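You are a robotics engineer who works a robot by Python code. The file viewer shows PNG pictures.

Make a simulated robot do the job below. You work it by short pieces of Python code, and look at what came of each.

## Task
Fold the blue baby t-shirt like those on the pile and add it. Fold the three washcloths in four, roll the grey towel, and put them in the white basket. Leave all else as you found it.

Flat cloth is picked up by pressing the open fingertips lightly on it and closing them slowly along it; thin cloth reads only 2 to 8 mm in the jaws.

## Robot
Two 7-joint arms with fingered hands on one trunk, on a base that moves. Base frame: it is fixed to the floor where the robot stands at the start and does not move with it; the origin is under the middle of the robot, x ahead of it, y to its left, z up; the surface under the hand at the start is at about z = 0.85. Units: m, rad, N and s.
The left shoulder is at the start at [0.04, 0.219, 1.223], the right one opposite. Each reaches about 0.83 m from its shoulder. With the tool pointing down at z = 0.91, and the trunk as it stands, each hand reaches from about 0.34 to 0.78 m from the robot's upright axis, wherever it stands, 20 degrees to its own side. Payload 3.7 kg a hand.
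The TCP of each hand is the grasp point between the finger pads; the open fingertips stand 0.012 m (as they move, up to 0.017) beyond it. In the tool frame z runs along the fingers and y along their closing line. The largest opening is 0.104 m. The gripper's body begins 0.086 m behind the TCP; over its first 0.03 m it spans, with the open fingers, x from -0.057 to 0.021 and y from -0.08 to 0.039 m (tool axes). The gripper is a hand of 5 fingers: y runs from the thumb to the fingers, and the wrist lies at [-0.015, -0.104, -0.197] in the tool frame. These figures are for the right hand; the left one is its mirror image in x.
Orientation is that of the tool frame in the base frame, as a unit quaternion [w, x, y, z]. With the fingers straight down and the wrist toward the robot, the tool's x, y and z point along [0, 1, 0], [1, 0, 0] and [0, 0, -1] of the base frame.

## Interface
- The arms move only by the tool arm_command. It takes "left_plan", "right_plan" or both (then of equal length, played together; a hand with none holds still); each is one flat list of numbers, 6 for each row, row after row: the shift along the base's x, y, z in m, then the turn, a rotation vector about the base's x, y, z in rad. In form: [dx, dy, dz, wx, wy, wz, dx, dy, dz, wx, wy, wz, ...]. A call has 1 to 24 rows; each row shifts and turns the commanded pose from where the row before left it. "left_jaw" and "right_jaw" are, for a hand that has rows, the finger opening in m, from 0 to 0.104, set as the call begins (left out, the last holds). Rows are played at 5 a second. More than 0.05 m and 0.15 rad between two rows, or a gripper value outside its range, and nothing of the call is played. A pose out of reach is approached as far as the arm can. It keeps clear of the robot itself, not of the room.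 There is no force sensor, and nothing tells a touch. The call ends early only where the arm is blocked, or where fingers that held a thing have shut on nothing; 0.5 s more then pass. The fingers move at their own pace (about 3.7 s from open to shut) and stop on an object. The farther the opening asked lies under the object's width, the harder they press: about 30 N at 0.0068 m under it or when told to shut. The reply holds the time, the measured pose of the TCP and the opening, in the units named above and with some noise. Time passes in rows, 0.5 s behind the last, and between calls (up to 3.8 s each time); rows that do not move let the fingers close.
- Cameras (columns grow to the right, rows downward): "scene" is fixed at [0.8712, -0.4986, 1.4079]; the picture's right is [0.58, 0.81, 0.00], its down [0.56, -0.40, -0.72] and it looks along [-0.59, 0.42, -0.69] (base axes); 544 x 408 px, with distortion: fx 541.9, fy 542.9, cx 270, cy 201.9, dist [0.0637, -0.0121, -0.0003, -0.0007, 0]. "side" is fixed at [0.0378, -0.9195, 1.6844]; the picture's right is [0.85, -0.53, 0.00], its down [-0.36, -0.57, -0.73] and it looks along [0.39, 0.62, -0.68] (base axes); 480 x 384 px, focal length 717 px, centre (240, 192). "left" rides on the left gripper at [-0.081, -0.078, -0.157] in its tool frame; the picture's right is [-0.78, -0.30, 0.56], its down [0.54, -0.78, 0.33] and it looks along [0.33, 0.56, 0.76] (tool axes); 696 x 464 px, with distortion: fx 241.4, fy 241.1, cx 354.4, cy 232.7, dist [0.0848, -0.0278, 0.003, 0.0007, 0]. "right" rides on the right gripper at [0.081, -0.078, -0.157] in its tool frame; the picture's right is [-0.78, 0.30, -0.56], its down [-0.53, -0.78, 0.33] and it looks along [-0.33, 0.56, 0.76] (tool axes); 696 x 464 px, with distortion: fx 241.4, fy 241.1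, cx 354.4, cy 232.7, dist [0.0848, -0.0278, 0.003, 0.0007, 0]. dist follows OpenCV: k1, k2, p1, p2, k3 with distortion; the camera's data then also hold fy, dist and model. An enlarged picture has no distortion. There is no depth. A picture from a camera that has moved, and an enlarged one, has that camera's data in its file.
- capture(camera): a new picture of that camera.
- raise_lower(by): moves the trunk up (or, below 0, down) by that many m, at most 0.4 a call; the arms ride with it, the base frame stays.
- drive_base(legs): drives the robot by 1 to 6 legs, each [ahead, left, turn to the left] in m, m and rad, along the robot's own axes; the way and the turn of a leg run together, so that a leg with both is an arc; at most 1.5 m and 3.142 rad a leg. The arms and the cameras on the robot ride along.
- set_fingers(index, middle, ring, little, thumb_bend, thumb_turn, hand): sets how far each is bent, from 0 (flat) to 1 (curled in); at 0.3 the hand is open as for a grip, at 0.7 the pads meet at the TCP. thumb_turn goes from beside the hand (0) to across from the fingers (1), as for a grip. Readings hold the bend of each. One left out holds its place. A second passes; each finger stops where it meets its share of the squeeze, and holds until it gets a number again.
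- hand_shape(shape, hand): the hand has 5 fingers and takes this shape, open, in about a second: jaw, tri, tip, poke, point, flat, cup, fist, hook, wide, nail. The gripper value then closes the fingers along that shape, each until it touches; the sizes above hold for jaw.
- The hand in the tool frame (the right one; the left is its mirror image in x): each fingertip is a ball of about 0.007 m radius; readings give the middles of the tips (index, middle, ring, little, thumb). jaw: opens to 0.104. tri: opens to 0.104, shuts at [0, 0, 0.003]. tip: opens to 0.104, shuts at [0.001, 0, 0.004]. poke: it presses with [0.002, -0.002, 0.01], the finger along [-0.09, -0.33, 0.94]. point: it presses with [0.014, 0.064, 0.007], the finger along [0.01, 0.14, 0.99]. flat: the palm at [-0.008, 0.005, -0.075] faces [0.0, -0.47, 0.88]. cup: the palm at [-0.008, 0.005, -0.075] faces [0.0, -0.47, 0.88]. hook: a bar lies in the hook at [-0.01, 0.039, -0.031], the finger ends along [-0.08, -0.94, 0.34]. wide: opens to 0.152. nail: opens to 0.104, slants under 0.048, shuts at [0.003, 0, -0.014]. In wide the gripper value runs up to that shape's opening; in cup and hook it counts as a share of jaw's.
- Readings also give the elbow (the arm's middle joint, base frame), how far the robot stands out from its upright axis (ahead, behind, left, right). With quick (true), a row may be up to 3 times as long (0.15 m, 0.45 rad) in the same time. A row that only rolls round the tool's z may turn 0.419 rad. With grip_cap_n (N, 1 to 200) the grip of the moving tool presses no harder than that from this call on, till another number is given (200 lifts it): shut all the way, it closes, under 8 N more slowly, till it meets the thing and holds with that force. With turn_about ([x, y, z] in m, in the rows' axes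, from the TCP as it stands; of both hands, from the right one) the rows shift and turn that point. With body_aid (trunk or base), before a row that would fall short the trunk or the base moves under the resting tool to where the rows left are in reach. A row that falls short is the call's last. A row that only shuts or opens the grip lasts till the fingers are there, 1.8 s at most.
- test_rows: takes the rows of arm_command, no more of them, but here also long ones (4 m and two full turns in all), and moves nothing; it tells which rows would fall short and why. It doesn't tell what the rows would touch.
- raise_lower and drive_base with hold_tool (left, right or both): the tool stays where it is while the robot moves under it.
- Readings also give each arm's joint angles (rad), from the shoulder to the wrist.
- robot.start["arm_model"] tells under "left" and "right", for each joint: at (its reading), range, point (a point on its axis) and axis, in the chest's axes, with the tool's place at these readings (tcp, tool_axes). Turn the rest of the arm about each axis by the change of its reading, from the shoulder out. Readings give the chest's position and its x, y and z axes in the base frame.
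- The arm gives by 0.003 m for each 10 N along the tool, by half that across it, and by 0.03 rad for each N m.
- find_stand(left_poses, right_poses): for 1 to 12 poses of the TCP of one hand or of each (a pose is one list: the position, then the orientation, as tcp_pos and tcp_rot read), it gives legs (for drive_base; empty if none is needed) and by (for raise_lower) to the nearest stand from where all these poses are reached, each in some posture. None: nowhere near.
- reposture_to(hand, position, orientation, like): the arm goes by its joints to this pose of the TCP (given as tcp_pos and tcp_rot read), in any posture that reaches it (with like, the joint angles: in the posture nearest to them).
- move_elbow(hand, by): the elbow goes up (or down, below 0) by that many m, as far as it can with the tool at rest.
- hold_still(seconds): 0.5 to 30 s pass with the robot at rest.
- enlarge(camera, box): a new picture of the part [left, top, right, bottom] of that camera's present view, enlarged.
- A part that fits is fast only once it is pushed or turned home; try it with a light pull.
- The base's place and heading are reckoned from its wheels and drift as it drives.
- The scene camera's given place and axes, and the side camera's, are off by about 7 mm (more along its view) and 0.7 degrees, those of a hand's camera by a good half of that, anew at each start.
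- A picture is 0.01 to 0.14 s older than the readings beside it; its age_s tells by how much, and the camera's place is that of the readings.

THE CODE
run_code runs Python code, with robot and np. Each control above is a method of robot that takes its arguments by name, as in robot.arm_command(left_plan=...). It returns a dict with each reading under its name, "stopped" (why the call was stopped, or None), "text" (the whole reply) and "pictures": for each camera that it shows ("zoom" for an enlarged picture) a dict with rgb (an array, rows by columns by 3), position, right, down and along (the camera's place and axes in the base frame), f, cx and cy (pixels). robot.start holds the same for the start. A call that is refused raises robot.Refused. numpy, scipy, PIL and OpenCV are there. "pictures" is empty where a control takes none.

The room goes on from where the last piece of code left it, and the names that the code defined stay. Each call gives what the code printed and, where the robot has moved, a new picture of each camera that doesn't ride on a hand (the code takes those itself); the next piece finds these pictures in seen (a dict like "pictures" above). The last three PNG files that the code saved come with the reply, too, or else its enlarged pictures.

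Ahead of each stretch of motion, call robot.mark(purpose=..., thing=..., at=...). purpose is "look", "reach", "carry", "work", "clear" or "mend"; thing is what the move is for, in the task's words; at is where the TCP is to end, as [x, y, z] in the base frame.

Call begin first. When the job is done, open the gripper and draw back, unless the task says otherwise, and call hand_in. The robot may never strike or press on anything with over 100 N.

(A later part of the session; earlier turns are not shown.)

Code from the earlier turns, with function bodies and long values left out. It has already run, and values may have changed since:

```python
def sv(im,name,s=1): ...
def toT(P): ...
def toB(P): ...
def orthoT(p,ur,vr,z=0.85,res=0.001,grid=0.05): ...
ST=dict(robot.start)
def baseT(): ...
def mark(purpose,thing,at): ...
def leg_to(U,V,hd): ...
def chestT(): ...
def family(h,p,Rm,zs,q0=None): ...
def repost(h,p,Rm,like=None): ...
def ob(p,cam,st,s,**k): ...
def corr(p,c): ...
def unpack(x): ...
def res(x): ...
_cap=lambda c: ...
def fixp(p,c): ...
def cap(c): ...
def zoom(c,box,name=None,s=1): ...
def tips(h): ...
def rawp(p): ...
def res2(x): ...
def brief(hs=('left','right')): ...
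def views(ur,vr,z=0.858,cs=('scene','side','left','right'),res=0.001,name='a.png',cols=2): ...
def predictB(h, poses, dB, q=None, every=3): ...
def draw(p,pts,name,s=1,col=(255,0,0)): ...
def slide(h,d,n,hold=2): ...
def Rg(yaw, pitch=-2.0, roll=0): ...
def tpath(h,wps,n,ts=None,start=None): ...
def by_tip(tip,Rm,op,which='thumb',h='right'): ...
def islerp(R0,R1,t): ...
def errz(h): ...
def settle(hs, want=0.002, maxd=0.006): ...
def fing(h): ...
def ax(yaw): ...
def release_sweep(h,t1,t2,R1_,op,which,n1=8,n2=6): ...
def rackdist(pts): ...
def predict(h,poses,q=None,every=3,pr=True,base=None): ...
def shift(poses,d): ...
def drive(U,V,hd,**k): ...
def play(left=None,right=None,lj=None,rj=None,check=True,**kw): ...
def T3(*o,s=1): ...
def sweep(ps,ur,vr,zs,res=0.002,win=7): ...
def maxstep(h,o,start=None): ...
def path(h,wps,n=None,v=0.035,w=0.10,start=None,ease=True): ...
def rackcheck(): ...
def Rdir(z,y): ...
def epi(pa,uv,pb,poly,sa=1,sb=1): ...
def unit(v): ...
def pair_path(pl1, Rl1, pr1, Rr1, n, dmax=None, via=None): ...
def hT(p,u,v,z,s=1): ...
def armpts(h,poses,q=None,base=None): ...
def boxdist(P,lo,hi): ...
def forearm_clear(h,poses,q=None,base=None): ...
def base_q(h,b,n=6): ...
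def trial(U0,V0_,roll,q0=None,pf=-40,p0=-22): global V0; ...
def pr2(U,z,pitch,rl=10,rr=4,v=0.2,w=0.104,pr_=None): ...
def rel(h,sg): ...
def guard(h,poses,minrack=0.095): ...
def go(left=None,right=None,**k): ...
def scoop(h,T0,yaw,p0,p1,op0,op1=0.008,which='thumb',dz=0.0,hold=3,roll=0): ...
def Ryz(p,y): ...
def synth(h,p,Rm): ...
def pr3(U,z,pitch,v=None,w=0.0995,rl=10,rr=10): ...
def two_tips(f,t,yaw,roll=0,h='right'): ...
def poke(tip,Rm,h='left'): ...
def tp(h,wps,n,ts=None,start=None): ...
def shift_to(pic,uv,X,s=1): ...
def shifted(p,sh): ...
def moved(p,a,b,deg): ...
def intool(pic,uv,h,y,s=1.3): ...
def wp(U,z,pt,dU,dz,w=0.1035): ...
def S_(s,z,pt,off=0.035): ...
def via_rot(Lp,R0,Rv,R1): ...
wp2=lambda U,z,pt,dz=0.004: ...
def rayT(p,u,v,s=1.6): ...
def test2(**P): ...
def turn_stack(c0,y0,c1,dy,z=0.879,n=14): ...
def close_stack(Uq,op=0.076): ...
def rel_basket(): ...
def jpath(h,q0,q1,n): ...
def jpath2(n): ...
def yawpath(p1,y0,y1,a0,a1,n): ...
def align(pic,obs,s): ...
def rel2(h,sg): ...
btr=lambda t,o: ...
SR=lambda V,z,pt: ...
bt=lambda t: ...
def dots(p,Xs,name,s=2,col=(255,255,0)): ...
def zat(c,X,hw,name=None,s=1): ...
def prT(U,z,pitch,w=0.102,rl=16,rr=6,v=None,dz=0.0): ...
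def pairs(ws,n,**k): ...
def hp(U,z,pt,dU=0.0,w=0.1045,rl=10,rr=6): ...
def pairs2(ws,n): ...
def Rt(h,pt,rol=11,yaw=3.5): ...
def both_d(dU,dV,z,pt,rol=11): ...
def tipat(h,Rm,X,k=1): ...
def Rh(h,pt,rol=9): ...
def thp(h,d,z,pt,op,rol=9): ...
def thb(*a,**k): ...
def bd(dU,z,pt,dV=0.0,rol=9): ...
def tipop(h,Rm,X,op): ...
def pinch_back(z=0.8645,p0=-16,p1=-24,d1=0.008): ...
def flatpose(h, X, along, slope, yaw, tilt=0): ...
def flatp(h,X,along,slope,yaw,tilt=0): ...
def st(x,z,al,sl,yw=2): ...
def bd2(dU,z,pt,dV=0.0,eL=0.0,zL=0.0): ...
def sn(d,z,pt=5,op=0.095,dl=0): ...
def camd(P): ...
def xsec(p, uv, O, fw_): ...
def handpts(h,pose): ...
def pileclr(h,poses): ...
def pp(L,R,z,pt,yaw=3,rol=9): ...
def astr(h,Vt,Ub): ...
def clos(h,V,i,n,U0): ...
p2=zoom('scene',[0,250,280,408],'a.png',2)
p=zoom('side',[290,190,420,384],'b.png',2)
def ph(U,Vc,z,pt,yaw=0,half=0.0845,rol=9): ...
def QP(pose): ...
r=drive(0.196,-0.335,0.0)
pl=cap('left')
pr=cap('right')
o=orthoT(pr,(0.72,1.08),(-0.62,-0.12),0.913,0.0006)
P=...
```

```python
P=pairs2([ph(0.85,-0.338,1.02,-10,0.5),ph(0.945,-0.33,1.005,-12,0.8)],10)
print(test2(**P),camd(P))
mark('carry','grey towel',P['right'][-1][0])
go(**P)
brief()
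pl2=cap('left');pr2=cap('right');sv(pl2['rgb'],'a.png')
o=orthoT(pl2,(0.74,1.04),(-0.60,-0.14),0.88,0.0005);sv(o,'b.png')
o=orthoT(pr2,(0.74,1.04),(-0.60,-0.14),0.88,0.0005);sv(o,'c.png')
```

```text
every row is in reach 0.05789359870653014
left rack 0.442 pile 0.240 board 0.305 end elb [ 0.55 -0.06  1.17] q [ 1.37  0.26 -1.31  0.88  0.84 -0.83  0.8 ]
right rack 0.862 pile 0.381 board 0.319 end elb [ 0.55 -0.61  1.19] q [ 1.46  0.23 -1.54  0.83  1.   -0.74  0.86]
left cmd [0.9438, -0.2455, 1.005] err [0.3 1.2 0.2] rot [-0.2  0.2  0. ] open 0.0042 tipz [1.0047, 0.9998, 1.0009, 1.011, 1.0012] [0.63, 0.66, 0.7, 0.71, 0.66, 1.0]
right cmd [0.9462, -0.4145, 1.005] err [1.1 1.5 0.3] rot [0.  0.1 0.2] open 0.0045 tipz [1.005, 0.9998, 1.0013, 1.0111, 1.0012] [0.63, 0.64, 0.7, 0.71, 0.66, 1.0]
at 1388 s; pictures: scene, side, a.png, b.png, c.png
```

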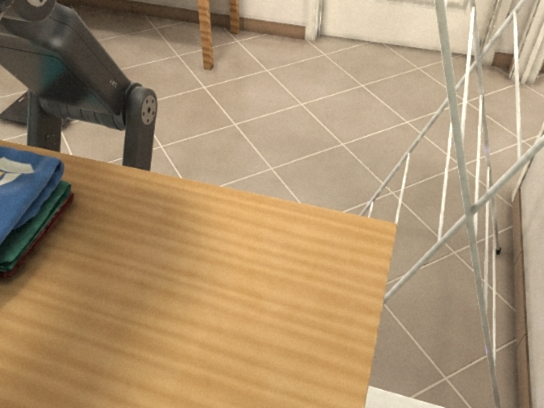

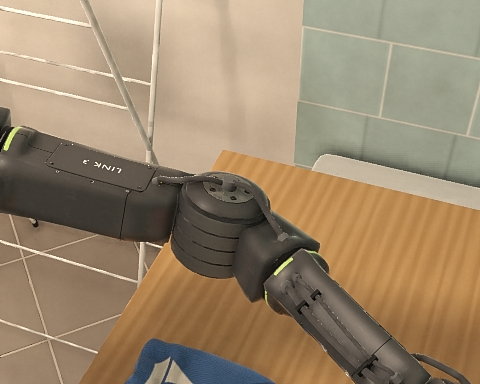

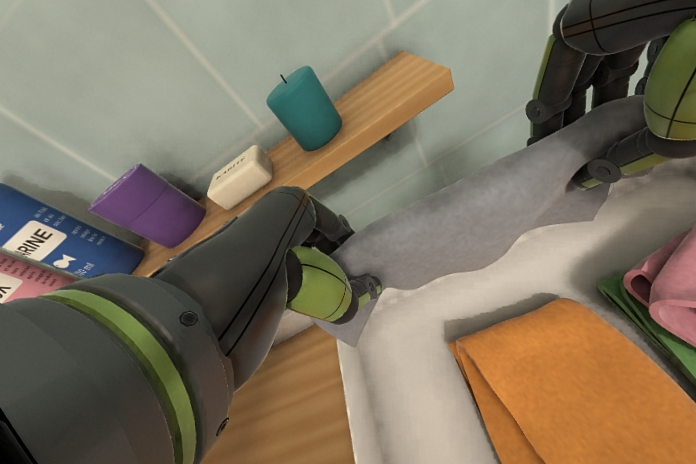

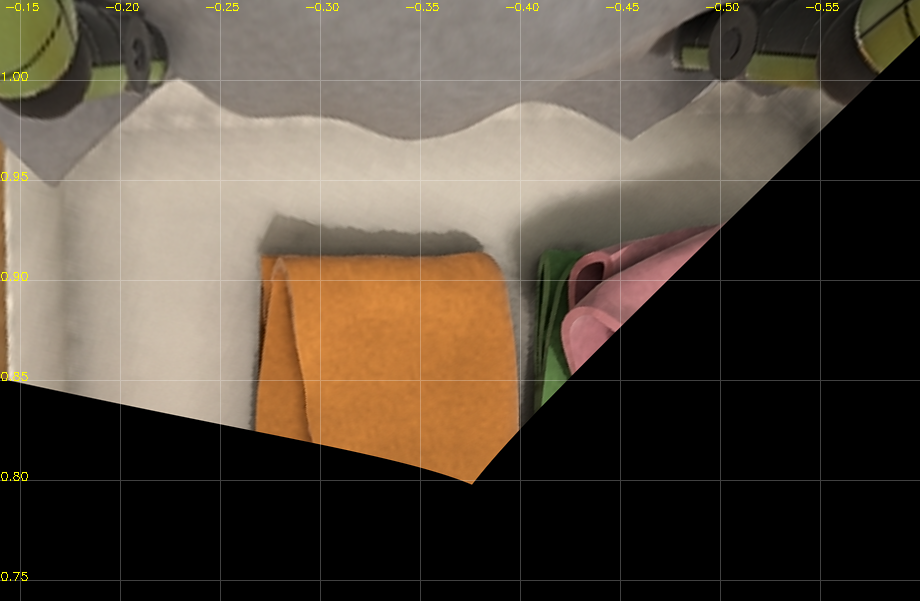

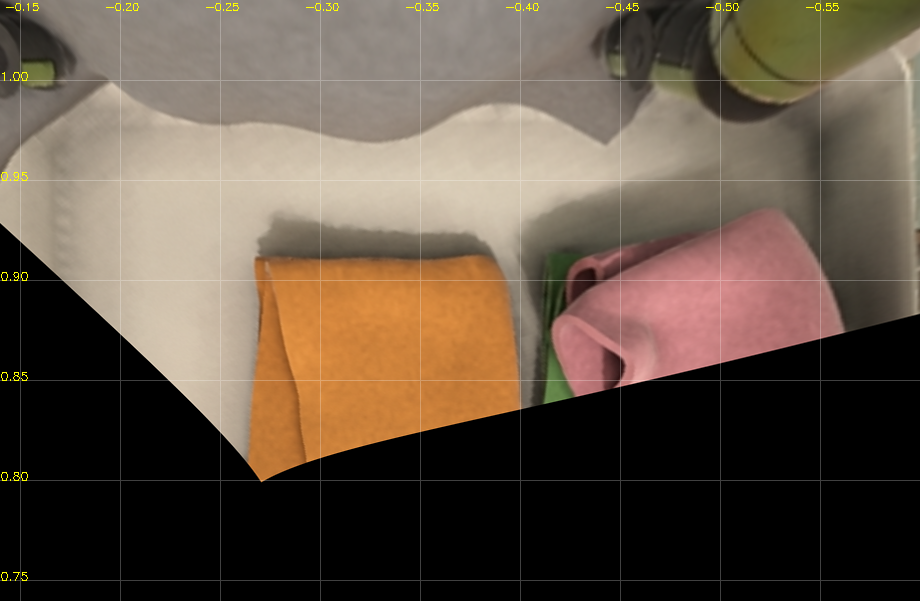

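```python
sv(pr2['rgb'],'a.png')
for q in (pl,pr,pl2,pr2): print(toT(q['position']).round(3))
z1=zoom('right',[0,170,260,380],'b.png');z2=zoom('left',[500,120,696,280],'c.png')
```

```text
[ 0.637 -0.313  1.181]
[ 0.643 -0.374  1.174]
[ 0.825 -0.297  1.162]
[ 0.835 -0.356  1.157]
at 1388 s; pictures: a.png, b.png, c.png
```

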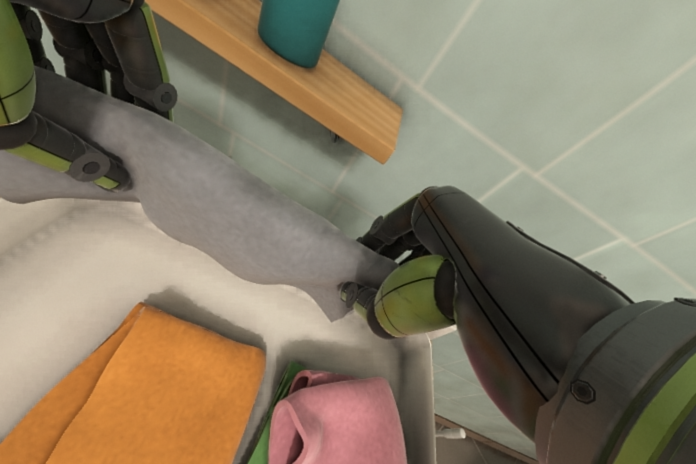

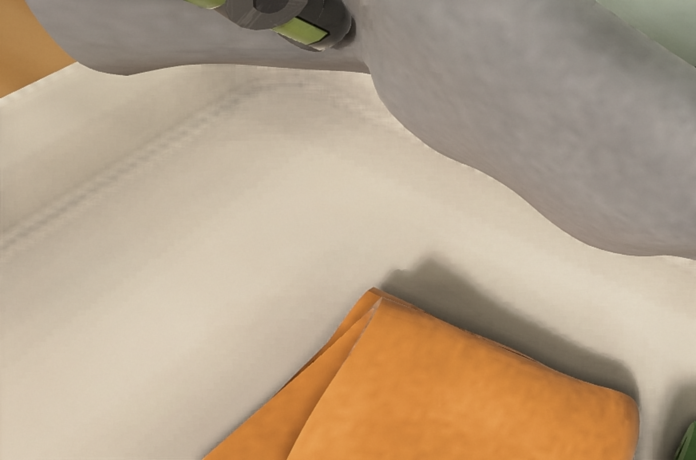

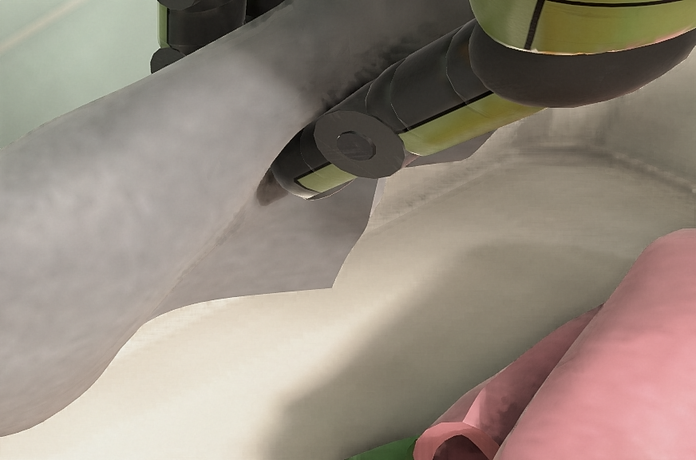

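```python
Vc=-0.319
wp=[ph(0.968,Vc,0.965,-12,0.8),ph(0.972,Vc,0.932,-11,0.8),ph(0.955,Vc,0.910,-6,0.8),ph(0.937,Vc,0.892,0,0.8)]
P=pairs2(wp,16)
print(test2(**P),camd(P))
for pt in (3,6): print(pt,test2(**pairs2(wp[:3]+[ph(0.935,Vc,0.892,pt,0.8)],16)))
guard('left',P['left']);guard('right',P['right'])
# finger joints against the back wall / rim
for k,(pp_,Rm) in enumerate(P['right']):
    J=[pp_+Rm@[0,y,z] for y,z in((0.018,0.008),(0.036,-0.012),(0.052,-0.03))]
    print(k,pp_.round(3),[(round(j[0],3),round(j[2],3)) for j in J])
```

```text
right hand would fall short: row 7, 8, 14 (row 7: the arm is stretched; short by 0.008 m and 0.0 rad; the last pose is in reach with the trunk moved by -0.1 m; with body_aid the robot looks for a place from which the rows are in reach) 0.05811491084622016
3 left hand would fall short: row 14 (row 14: the arm is stretched; short by 0.004 m and 0.035 rad; the last pose is in reach with the trunk moved by -0.05 m; with body_aid the robot looks for a place from which the rows are in reach)
right hand would fall short: row 7, 8, 13 (row 7: the arm is stretched; short by 0.008 m and 0.0 rad; no clear posture reaches the last pose from here; it does with the base 0.1 m ahead and 0.0 to the left; with body_aid the robot looks for a place from which the rows are in reach)
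6 left hand would fall short: row 14, 15, 16 (row 14: the arm is stretched; short by 0.003 m and 0.035 rad; no clear posture reaches the last pose from here; it does with the base 0.1 m ahead and 0.0 to the left; it does with the tool turned by [-0.401, -0.332, 0.087] rad about the base axes; with body_aid the robot looks for a place from which the rows are in reach)
right hand would fall short: row 7, 8, 13, 14, 15, 16 (row 7: the arm is stretched; short by 0.008 m and 0.0 rad; no clear posture reaches the last pose from here; it does with the base 0.1 m ahead and 0.0 to the left; with body_aid the robot looks for a place from which the rows are in reach)
left rack 0.454 pile 0.196 board 0.232 end elb [ 0.55 -0.14  1.15] q [ 1.29 -0.01 -1.2   0.25  1.1  -0.73  0.33]
right rack 0.861 pile 0.341 board 0.232 end elb [ 0.55 -0.5   1.15] q [ 1.32 -0.11 -1.34  0.13  1.25 -0.68  0.31]
0 [ 0.951 -0.412  0.998] [(np.float64(0.971), np.float64(0.994)), (np.float64(0.984), np.float64(1.017)), (np.float64(0.996), np.float64(1.038))]
1 [ 0.957 -0.409  0.99 ] [(np.float64(0.976), np.float64(0.986)), (np.float64(0.99), np.float64(1.009)), (np.float64(1.002), np.float64(1.03))]
2 [ 0.963 -0.406  0.981] [(np.float64(0.982), np.float64(0.977)), (np.float64(0.996), np.float64(1.0)), (np.float64(1.008), np.float64(1.021))]
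3 [ 0.967 -0.404  0.971] [(np.float64(0.987), np.float64(0.967)), (np.float64(1.0), np.float64(0.99)), (np.float64(1.012), np.float64(1.011))]
4 [ 0.97  -0.403  0.961] [(np.float64(0.989), np.float64(0.957)), (np.float64(1.003), np.float64(0.98)), (np.float64(1.015), np.float64(1.001))]
5 [ 0.972 -0.403  0.951] [(np.float64(0.991), np.float64(0.947)), (np.float64(1.004), np.float64(0.97)), (np.float64(1.016), np.float64(0.991))]
6 [ 0.973 -0.403  0.941] [(np.float64(0.992), np.float64(0.937)), (np.float64(1.006), np.float64(0.96)), (np.float64(1.018), np.float64(0.98))]
7 [ 0.973 -0.403  0.932] [(np.float64(0.992), np.float64(0.928)), (np.float64(1.006), np.float64(0.951)), (np.float64(1.019), np.float64(0.971))]
8 [ 0.971 -0.403  0.924] [(np.float64(0.99), np.float64(0.92)), (np.float64(1.004), np.float64(0.942)), (np.float64(1.017), np.float64(0.963))]
9 [ 0.965 -0.403  0.918] [(np.float64(0.983), np.float64(0.913)), (np.float64(0.998), np.float64(0.935)), (np.float64(1.012), np.float64(0.955))]
10 [ 0.958 -0.403  0.912] [(np.float64(0.977), np.float64(0.906)), (np.float64(0.993), np.float64(0.928)), (np.float64(1.006), np.float64(0.948))]
11 [ 0.953 -0.403  0.907] [(np.float64(0.972), np.float64(0.9)), (np.float64(0.988), np.float64(0.922)), (np.float64(1.003), np.float64(0.941))]
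12 [ 0.949 -0.403  0.902] [(np.float64(0.967), np.float64(0.895)), (np.float64(0.984), np.float64(0.916)), (np.float64(0.999), np.float64(0.935))]
13 [ 0.945 -0.403  0.898] [(np.float64(0.963), np.float64(0.891)), (np.float64(0.98), np.float64(0.911)), (np.float64(0.996), np.float64(0.93))]
14 [ 0.941 -0.403  0.895] [(np.float64(0.959), np.float64(0.887)), (np.float64(0.977), np.float64(0.907)), (np.float64(0.993), np.float64(0.925))]
15 [ 0.938 -0.403  0.892] [(np.float64(0.956), np.float64(0.884)), (np.float64(0.974), np.float64(0.904)), (np.float64(0.99), np.float64(0.922))]
at 1388 s; pictures: scene, side
```

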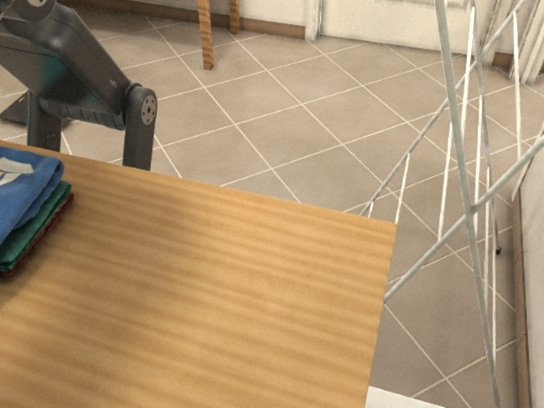

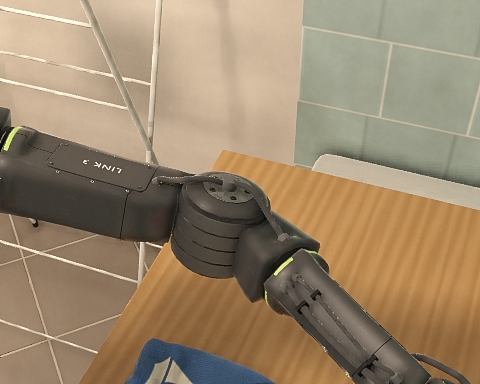

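```python
wp=[ph(0.962,Vc,0.965,-13,0.5),ph(0.966,Vc,0.932,-14,0.5),ph(0.951,Vc,0.910,-9,0.5),ph(0.936,Vc,0.892,-3,0.5)]
P=pairs2(wp,16)
print(test2(**P),camd(P))
guard('left',P['left']);guard('right',P['right'])
```

```text
every row is in reach 0.058114392843441304
left rack 0.454 pile 0.186 board 0.226 end elb [ 0.54 -0.11  1.13] q [ 1.26  0.11 -1.27  0.49  1.01 -0.71  0.51]
right rack 0.861 pile 0.342 board 0.226 end elb [ 0.55 -0.53  1.15] q [ 1.3  -0.03 -1.43  0.3   1.2  -0.65  0.47]
at 1388 s; pictures: scene, side
```

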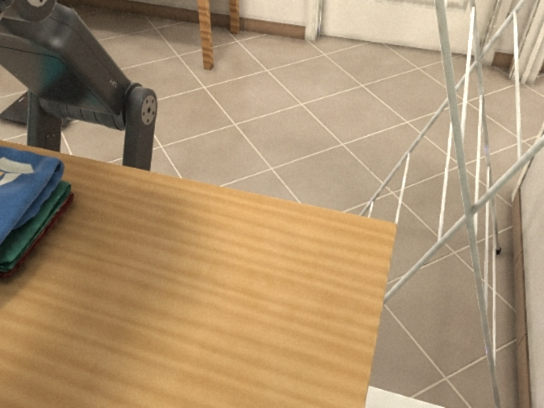

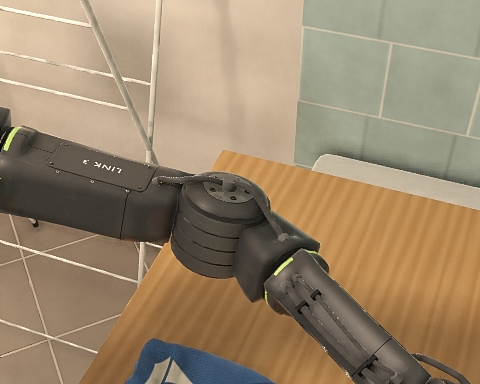

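```python
mark('carry','grey towel',P['right'][-1][0])
go(left=P['left'][:8],right=P['right'][:8])
brief()
pl=cap('left');pr=cap('right');sv(pl['rgb'],'a.png');sv(pr['rgb'],'b.png')
```

```text
left rack 0.454 pile 0.194 board 0.241 end elb [ 0.55 -0.09  1.14] q [ 1.27  0.16 -1.31  0.6   0.85 -0.59  0.69]
right rack 0.861 pile 0.354 board 0.240 end elb [ 0.55 -0.55  1.15] q [ 1.34  0.05 -1.52  0.48  1.01 -0.53  0.73]
left cmd [0.9653, -0.2345, 0.932] err [0.7 1.4 0.4] rot [ 0.2  0.2 -0.3] open 0.0039 tipz [0.9312, 0.9276, 0.9285, 0.9387, 0.928] [0.63, 0.66, 0.7, 0.71, 0.66, 1.0]
right cmd [0.9667, -0.4035, 0.932] err [0.  2.6 0.3] rot [-0.1 -0.  -0.1] open 0.0039 tipz [0.9318, 0.9276, 0.9286, 0.9391, 0.9287] [0.63, 0.64, 0.7, 0.71, 0.67, 1.0]
at 1391 s; pictures: scene, side, a.png, b.png
```

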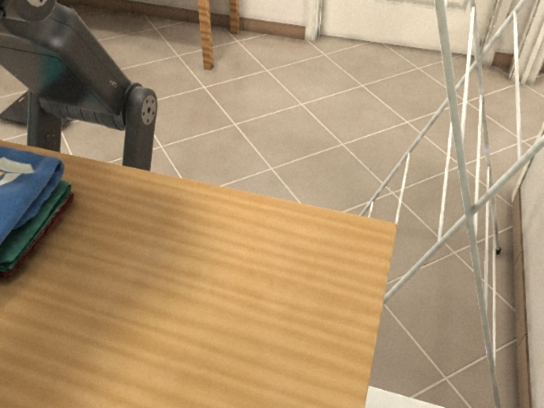

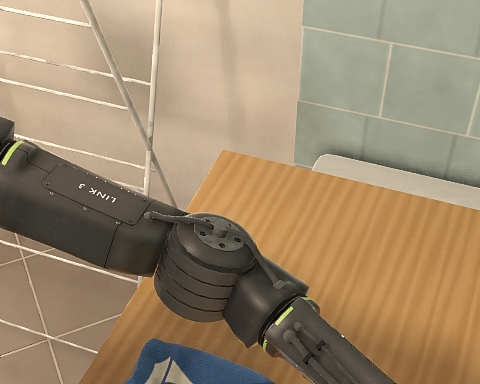

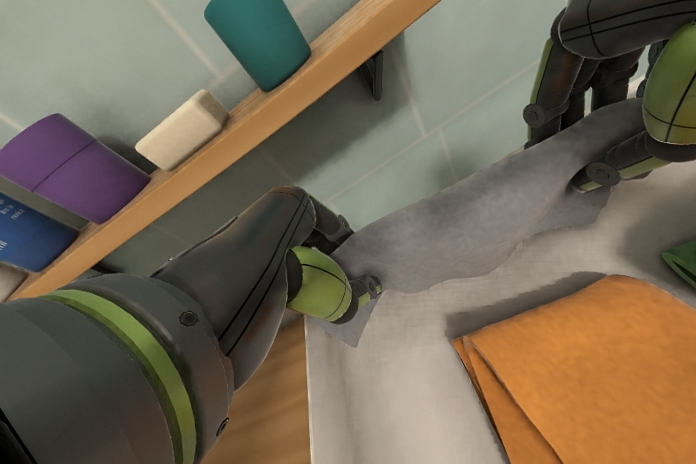

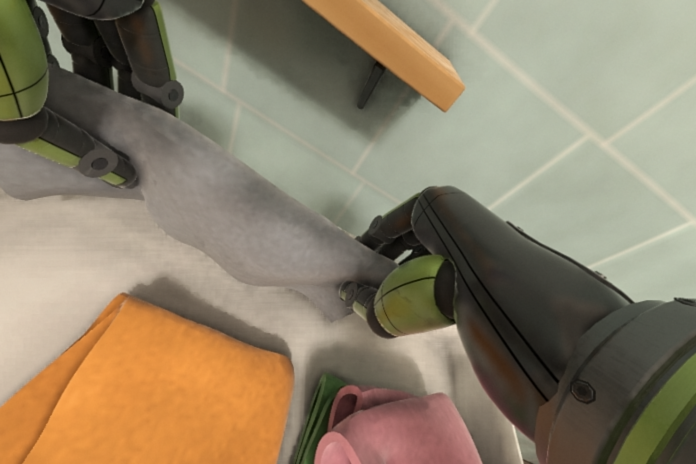

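```python
T3((pl,357,346),(pr,16,198));T3((pl,592,220),(pr,331,321))
mark('carry','grey towel',P['right'][-1][0])
go(left=P['left'][8:],right=P['right'][8:])
brief()
pl=cap('left');pr=cap('right');sv(pl['rgb'],'a.png');sv(pr['rgb'],'b.png')
```

```text
[ 0.926 -0.204  0.91 ] [0.0021, 0.0021]
[ 0.967 -0.415  0.856] [0.0001, 0.0001]
left rack 0.454 pile 0.185 board 0.226 end elb [ 0.54 -0.11  1.13] q [ 1.25  0.11 -1.25  0.49  0.99 -0.72  0.51]
right rack 0.861 pile 0.342 board 0.226 end elb [ 0.55 -0.53  1.14] q [ 1.3  -0.03 -1.41  0.31  1.17 -0.66  0.48]
left cmd [0.9353, -0.2345, 0.892] err [ 0.1  2.  -0.1] rot [-0.2 -0.4 -0.1] open 0.0036 tipz [0.8873, 0.8864, 0.8865, 0.8973, 0.8894] [0.64, 0.67, 0.7, 0.71, 0.66, 1.0]
right cmd [0.9367, -0.4035, 0.892] err [0.4 1.5 0.9] rot [-0.2 -0.   0.1] open 0.003 tipz [0.8901, 0.8849, 0.8881, 0.8991, 0.8899] [0.64, 0.65, 0.7, 0.71, 0.67, 1.0]
at 1394 s; pictures: scene, side, a.png, b.png
```

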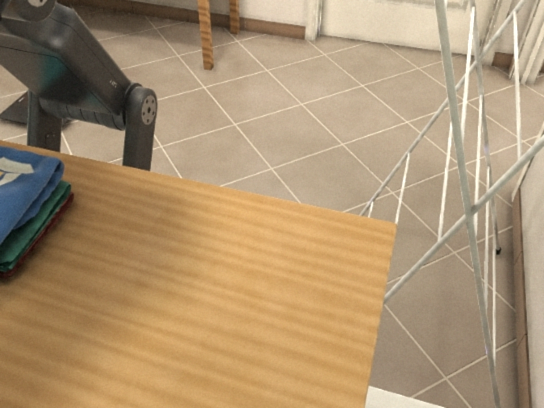

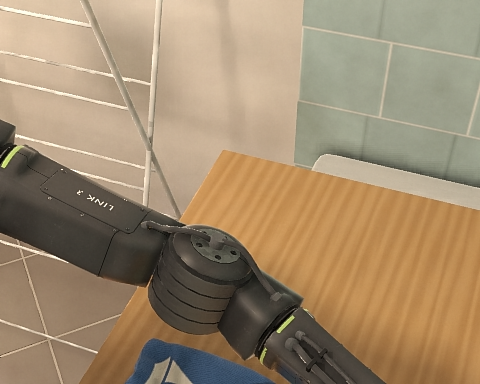

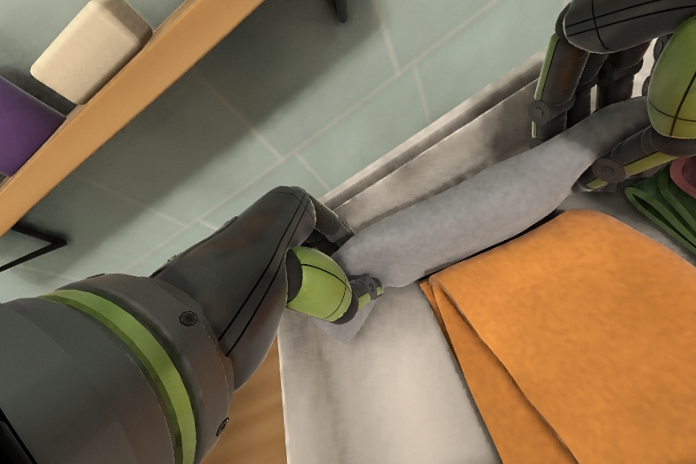

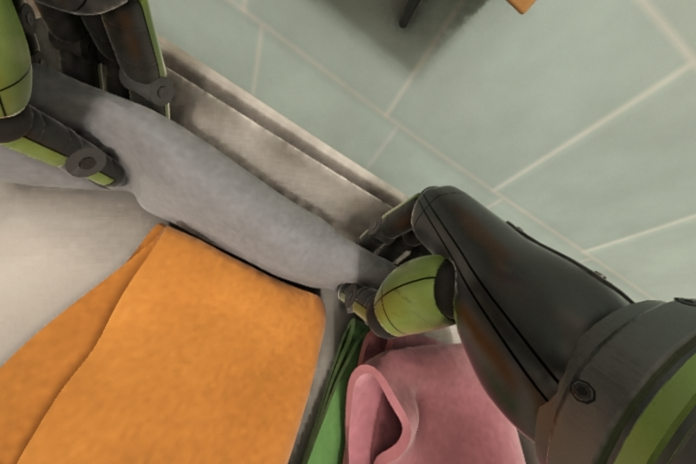

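```python
W=[ph(0.936,Vc,0.890,-3,0.5),ph(0.937,Vc,0.889,-4,0.5),ph(0.938,Vc,0.888,-5,0.5),ph(0.939,Vc,0.888,-6,0.5),ph(0.940,Vc,0.889,-7,0.5),ph(0.941,Vc,0.891,-8,0.5),ph(0.941,Vc,0.893,-8,0.5)]
print(test2(left=[w[0] for w in W],right=[w[1] for w in W]))
mark('clear','grey towel',W[-1][1][0])
go(left=[w[0] for w in W],right=[w[1] for w in W],lj=0.044,rj=0.044)
brief()
pl=cap('left');pr=cap('right');sv(pl['rgb'],'a.png');sv(pr['rgb'],'b.png')
```

```text
every row is in reach
left rack 0.454 pile 0.173 board 0.214 end elb [ 0.54 -0.09  1.12] q [ 1.22  0.16 -1.27  0.61  0.87 -0.66  0.65]
right rack 0.861 pile 0.339 board 0.214 end elb [ 0.55 -0.56  1.14] q [ 1.28  0.06 -1.47  0.5   1.02 -0.6   0.69]
left cmd [0.9403, -0.2345, 0.893] err [-0.4  2.1 -0.3] rot [0.1 0.1 0.2] open 0.0321 tipz [0.8924, 0.8908, 0.8916, 0.9005, 0.8877] [0.57, 0.58, 0.61, 0.61, 0.59, 1.0]
right cmd [0.9417, -0.4035, 0.893] err [ 0.3  2.7 -0.3] rot [ 0.2  0.1 -0.2] open 0.0444 tipz [0.8941, 0.8909, 0.8919, 0.902, 0.8855] [0.53, 0.53, 0.53, 0.53, 0.53, 1.0]
at 1397 s; pictures: scene, side, a.png, b.png
```

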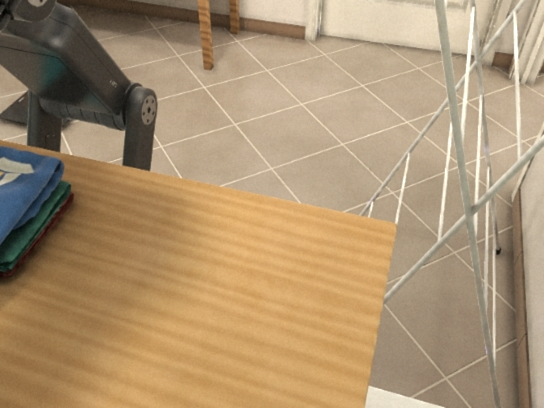

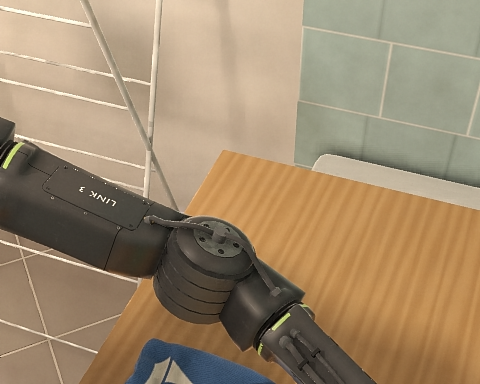

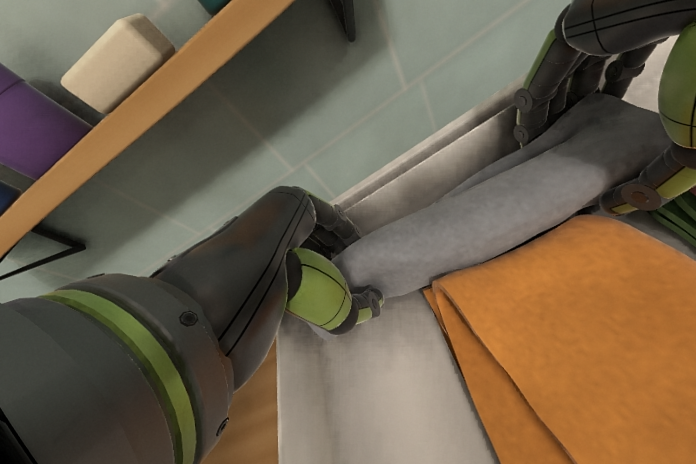

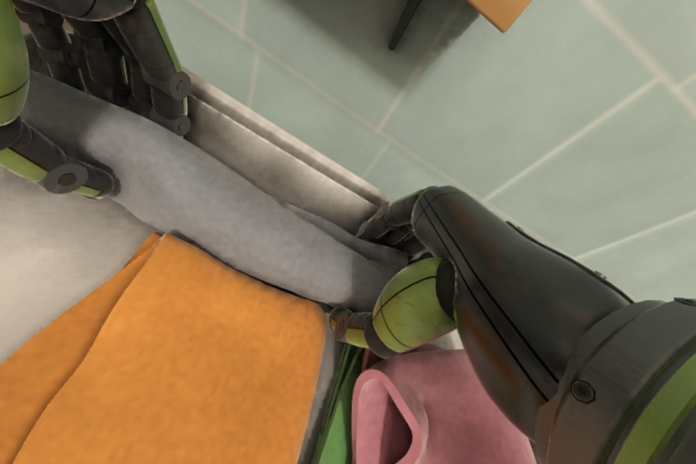

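```python
W=[ph(0.941,Vc,z,pt,0.5) for z,pt in [(0.895,-8),(0.898,-8),(0.902,-8),(0.907,-8),(0.914,-8),(0.923,-8),(0.934,-8),(0.947,-8),(0.962,-8)]]
mark('clear','grey towel',W[-1][1][0])
go(left=[w[0] for w in W],right=[w[1] for w in W],lj=0.062,rj=0.062)
brief()
pl=cap('left');pr=cap('right');sv(pl['rgb'],'a.png');sv(pr['rgb'],'b.png')
o=orthoT(pl,(0.80,1.04),(-0.56,-0.14),0.88,0.0005);sv(o,'c.png')
```

```text
left rack 0.454 pile 0.178 board 0.218 end elb [ 0.55 -0.06  1.15] q [ 1.33  0.24 -1.32  0.78  0.92 -0.8   0.72]
right rack 0.861 pile 0.341 board 0.218 end elb [ 0.55 -0.59  1.18] q [ 1.41  0.15 -1.54  0.7   1.06 -0.72  0.79]
left cmd [0.9403, -0.2345, 0.962] err [-0.1  1.8 -0.2] rot [0.1 0.1 0.2] open 0.0627 tipz [0.9641, 0.9613, 0.9626, 0.9733, 0.9541] [0.46, 0.46, 0.46, 0.46, 0.46, 1.0]
right cmd [0.9417, -0.4035, 0.962] err [0.1 2.  0.4] rot [ 0.1  0.1 -0.1] open 0.0612 tipz [0.9647, 0.962, 0.9628, 0.9737, 0.9534] [0.46, 0.46, 0.46, 0.46, 0.46, 0.99]
at 1400 s; pictures: scene, side, a.png, b.png, c.png
```

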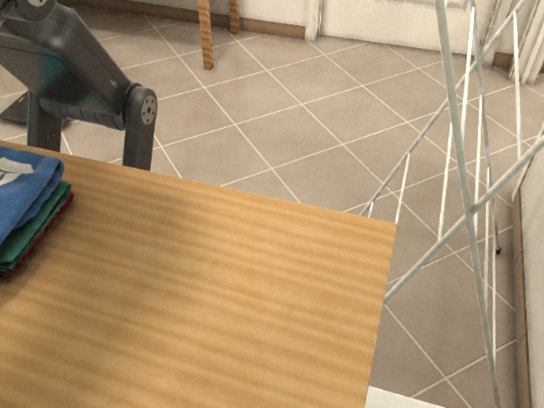

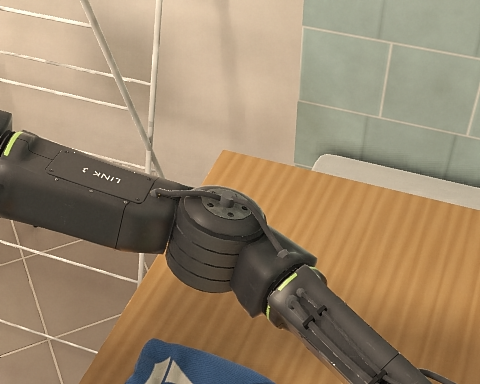

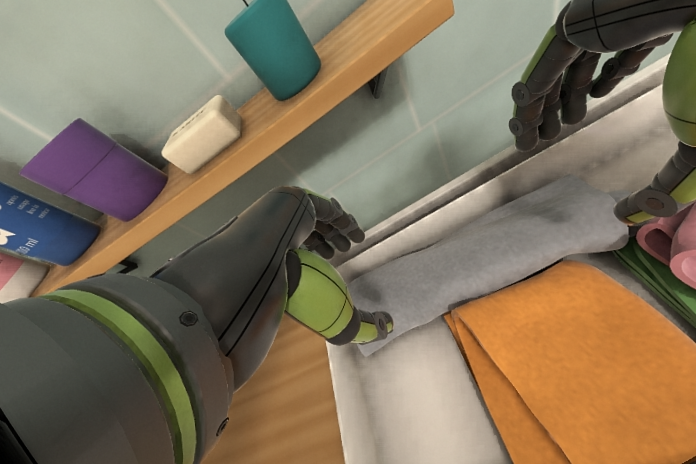

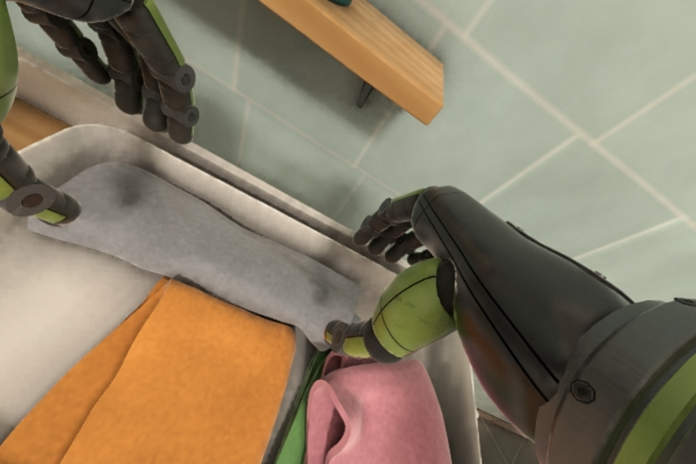

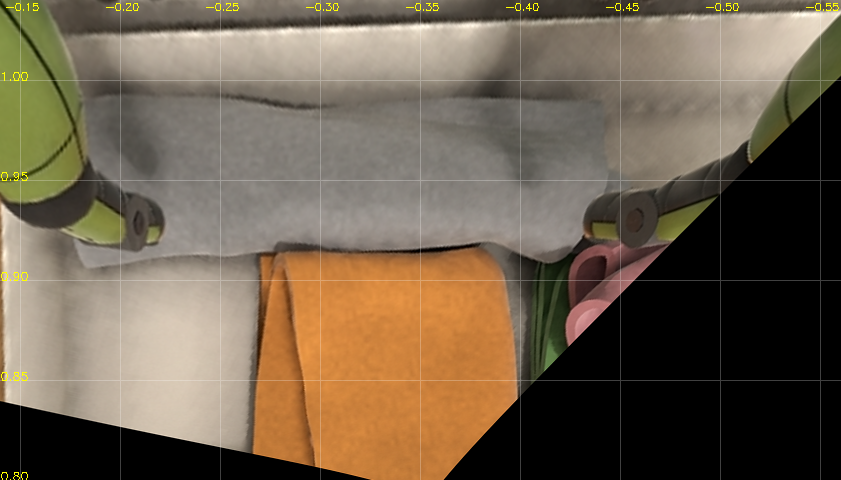

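```python
z1=zoom('left',[500,140,696,300],'a.png');z2=zoom('right',[10,130,250,300],'b.png');z3=zoom('right',[230,230,470,464],'c.png')
```

```text
at 1400 s; pictures: a.png, b.png, c.png
```

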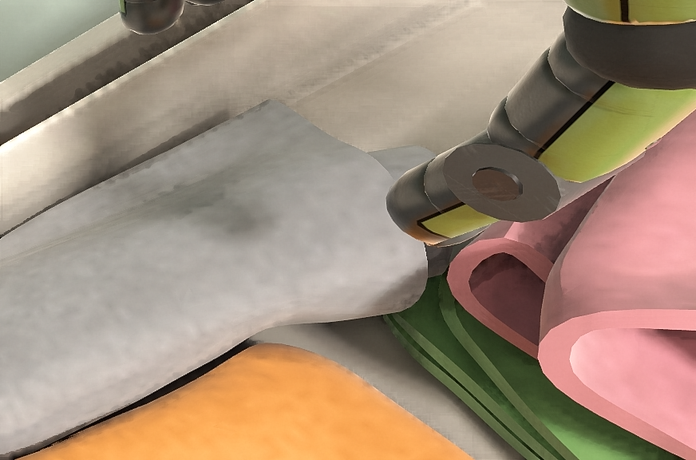

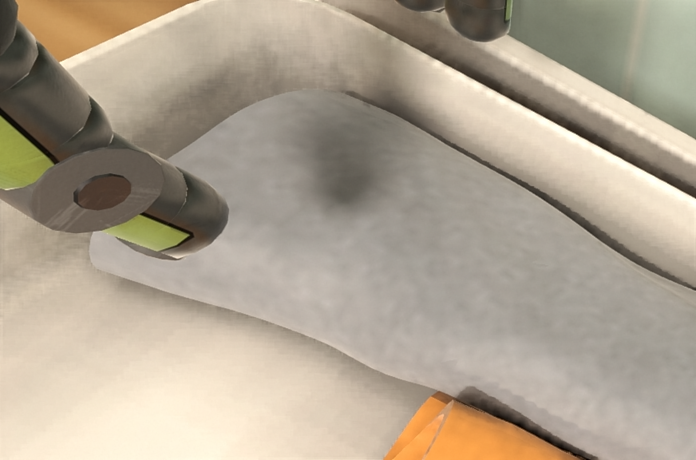

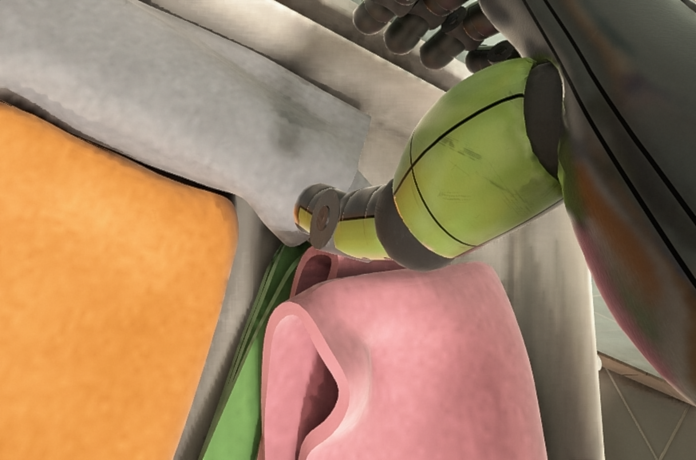

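```python
def viewpx(pose,X):
    p_,Rm=pose;c=p_+Rm@[0.081,-0.078,-0.157];d=Rm.T@(np.array(X)-c)
    a=d@[-0.33,0.56,0.76];return c.round(3),(round(354+241*(d@[-0.78,0.30,-0.56])/a),round(233+241*(d@[-0.53,-0.78,0.33])/a)),round(float((X[1]-c[1])/np.linalg.norm(d)),2)
X=np.array([0.945,-0.465,0.878])
for U,V,z,y,pt,ro in [(0.93,-0.68,0.98,20,0,10),(0.93,-0.66,0.98,25,0,20),(0.92,-0.64,0.985,20,5,25),(0.91,-0.66,0.985,15,8,25),(0.92,-0.62,0.985,30,5,30)]:
    q=(np.array([U,V,z]),Rg(y,pt,ro));w=tp('right',[(np.array([0.93,-0.50,1.0]),Rg(y*0.4,-5,12)),q],14)
    print((U,V,z,y,pt,ro),viewpx(q,X),test2(right=w)[:80])
```

```text
(0.93, -0.68, 0.98, 20, 0, 10) (array([ 0.839, -0.657,  1.149]), (194, 162), 0.55) right hand would fall short: row 12, 13, 14 (row 12: the arm is stretched; short
(0.93, -0.66, 0.98, 25, 0, 20) (array([ 0.85 , -0.673,  1.155]), (236, 190), 0.58) right hand would fall short: row 11, 12, 13, 14 (row 11: the arm is stretched; s
(0.92, -0.64, 0.985, 20, 5, 25) (array([ 0.859, -0.655,  1.168]), (252, 204), 0.53) right hand would fall short: row 11, 12, 13, 14 (row 11: joint 4 at its end (1 i
(0.91, -0.66, 0.985, 15, 8, 25) (array([ 0.857, -0.667,  1.171]), (238, 193), 0.55) right hand would fall short: row 12, 13, 14 (row 12: the arm is stretched; short
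(0.92, -0.62, 0.985, 30, 5, 30) (array([ 0.87 , -0.658,  1.168]), (287, 210), 0.54) right hand would fall short: row 10, 11, 12, 13, 14 (row 10: the arm is stretche
at 1400 s; pictures: scene, side
```

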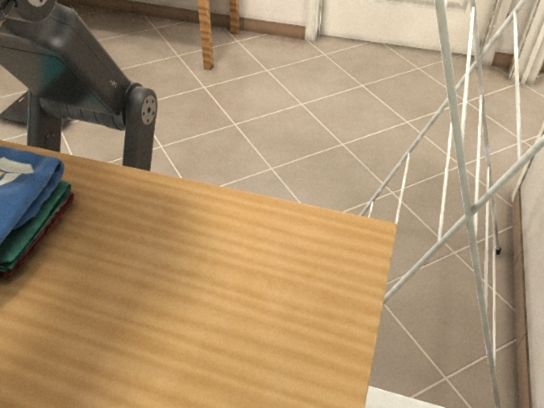

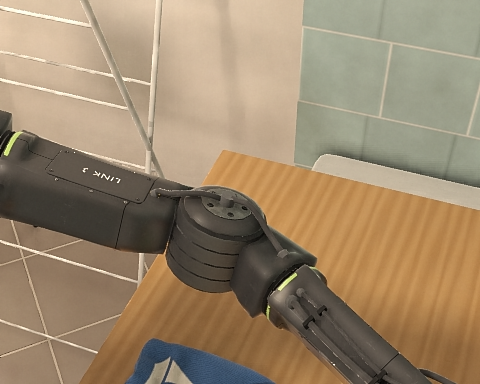

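```python
for U,V,z,y,pt,ro in [(0.915,-0.66,0.98,10,0,12),(0.91,-0.65,0.98,12,0,20),(0.92,-0.66,0.975,5,-4,18),(0.90,-0.66,0.98,8,3,20)]:
    q=(np.array([U,V,z]),Rg(y,pt,ro));w=tp('right',[(np.array([0.925,-0.50,0.995]),Rg(y*0.4,-6,12)),q],14)
    print((U,V,z,y,pt,ro),viewpx(q,X),test2(right=w)[:80])
```

```text
(0.915, -0.66, 0.98, 10, 0, 12) (array([ 0.83 , -0.628,  1.15 ]), (192, 185), 0.48) every row is in reach
(0.91, -0.65, 0.98, 12, 0, 20) (array([ 0.829, -0.644,  1.155]), (223, 202), 0.51) right hand would fall short: row 14 (row 14: joint 4 at its end (1 is at the sho
(0.92, -0.66, 0.975, 5, -4, 18) (array([ 0.828, -0.639,  1.143]), (183, 213), 0.52) every row is in reach
(0.9, -0.66, 0.98, 8, 3, 20) (array([ 0.829, -0.647,  1.159]), (214, 194), 0.51) every row is in reach
at 1400 s; pictures: scene, side
```

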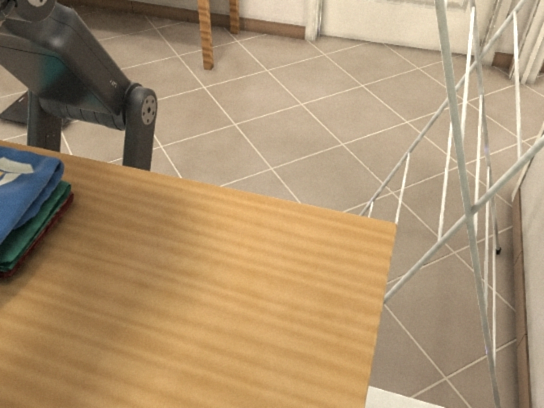

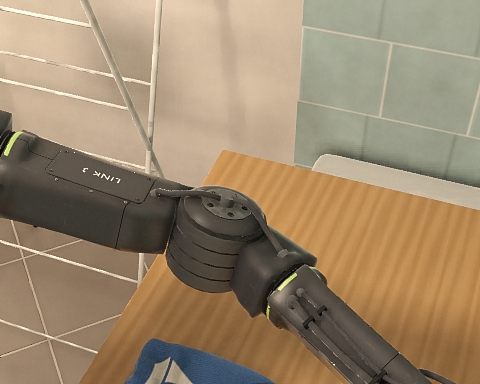

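```python
qR=(np.array([0.90,-0.66,0.98]),Rg(8,3,20));qL=(np.array([0.88,-0.08,1.0]),Rg(-6,3,-18))
wR=tp('right',[(np.array([0.925,-0.49,0.995]),Rg(3,-5,12)),qR],14);wL=tp('left',[(np.array([0.925,-0.19,0.995]),Rg(-2,-5,-12)),qL],14)
print(len(wR),len(wL),test2(left=wL,right=wR))
mark('clear','grey towel',qR[0])
go(left=wL,right=wR)
pl=cap('left');pr=cap('right');sv(pr['rgb'],'a.png')
z1=zat('right',[0.945,-0.465,0.878],45,'b.png');z2=zat('left',[0.945,-0.19,0.878],55,'c.png')
```

```text
14 14 every row is in reach
left rack 0.441 pile 0.223 board 0.290 end elb [0.5  0.05 1.16] q [ 1.31  0.61 -1.09  0.9   1.41 -1.05  0.17]
right rack 0.861 pile 0.383 board 0.290 end elb [ 0.54 -0.67  1.19] q [ 1.42  0.43 -1.14  0.24  1.73 -1.07 -0.38]
at 1403 s; pictures: scene, side, a.png, b.png, c.png
```

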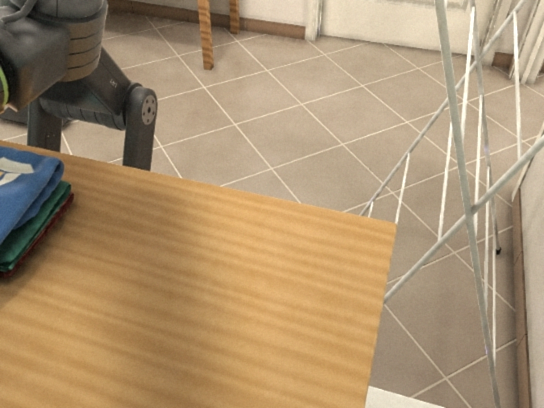

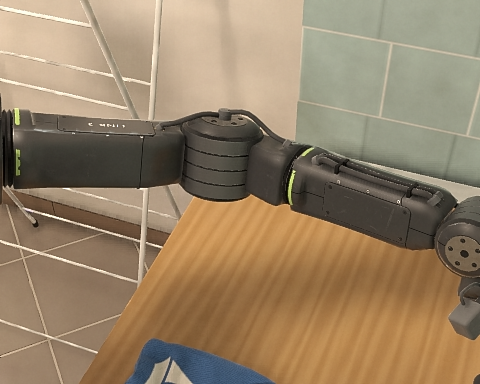

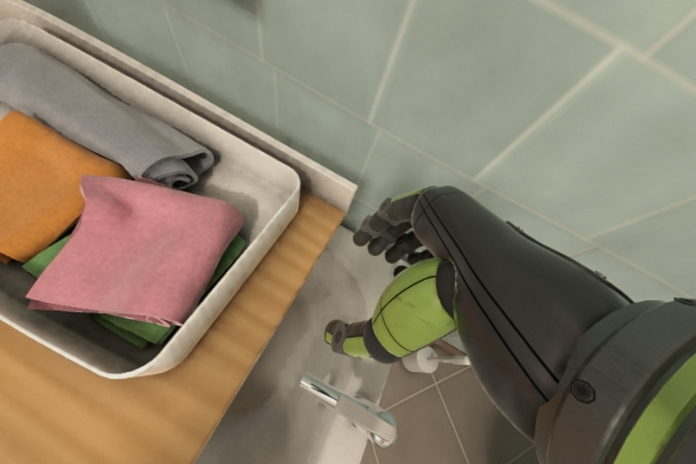

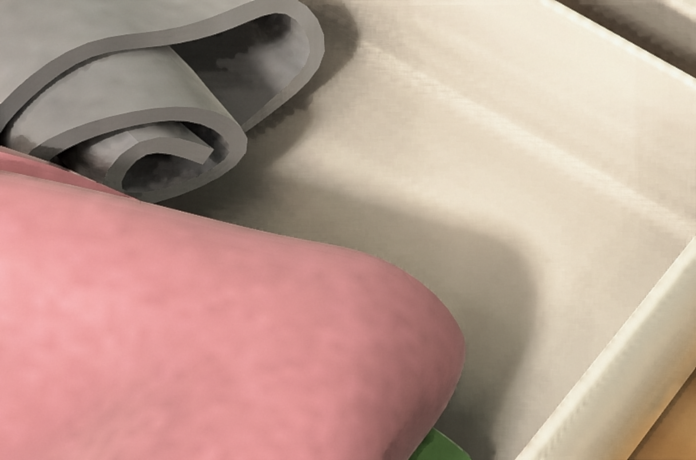

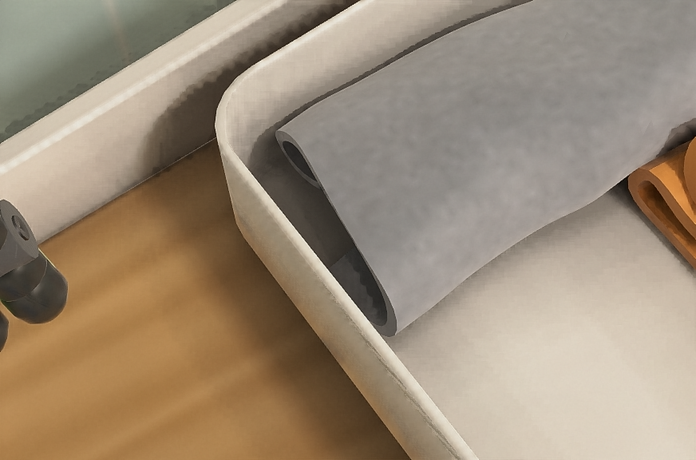

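```python
z1=zoom('right',[125,125,230,200],'a.png');z2=zoom('right',[0,20,330,400],'b.png');z3=zoom('left',[400,60,696,400],'c.png')
```

```text
at 1403 s; pictures: a.png, b.png, c.png
```

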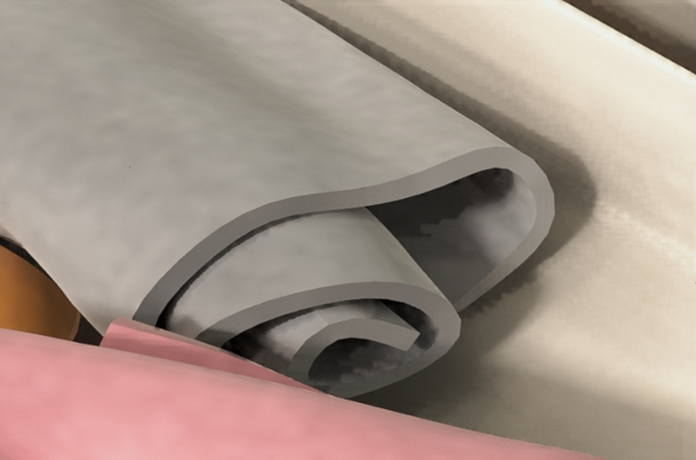

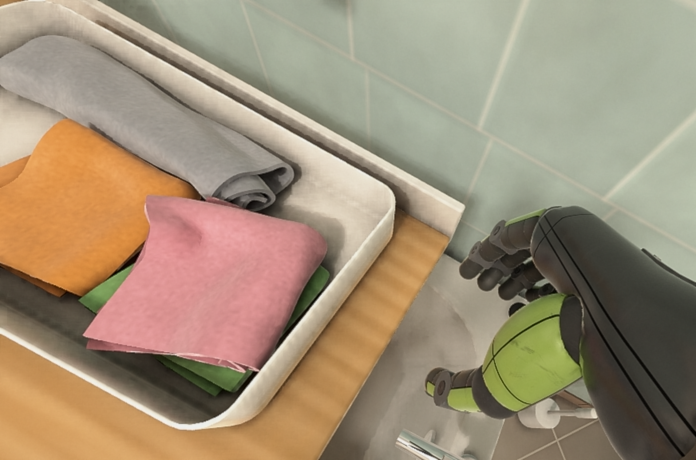

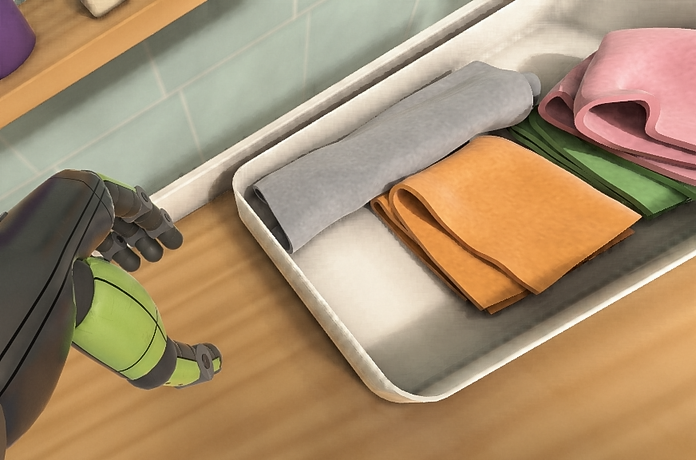

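```python
z1=zat('left',[0.86,-0.45,0.90],50,'a.png');z2=zoom('right',[15,165,255,350],'b.png')
o=orthoT(pr,(0.74,1.02),(-0.60,-0.14),0.905,0.0005);sv(o,'c.png')
```

```text
at 1403 s; pictures: a.png, b.png, c.png
```

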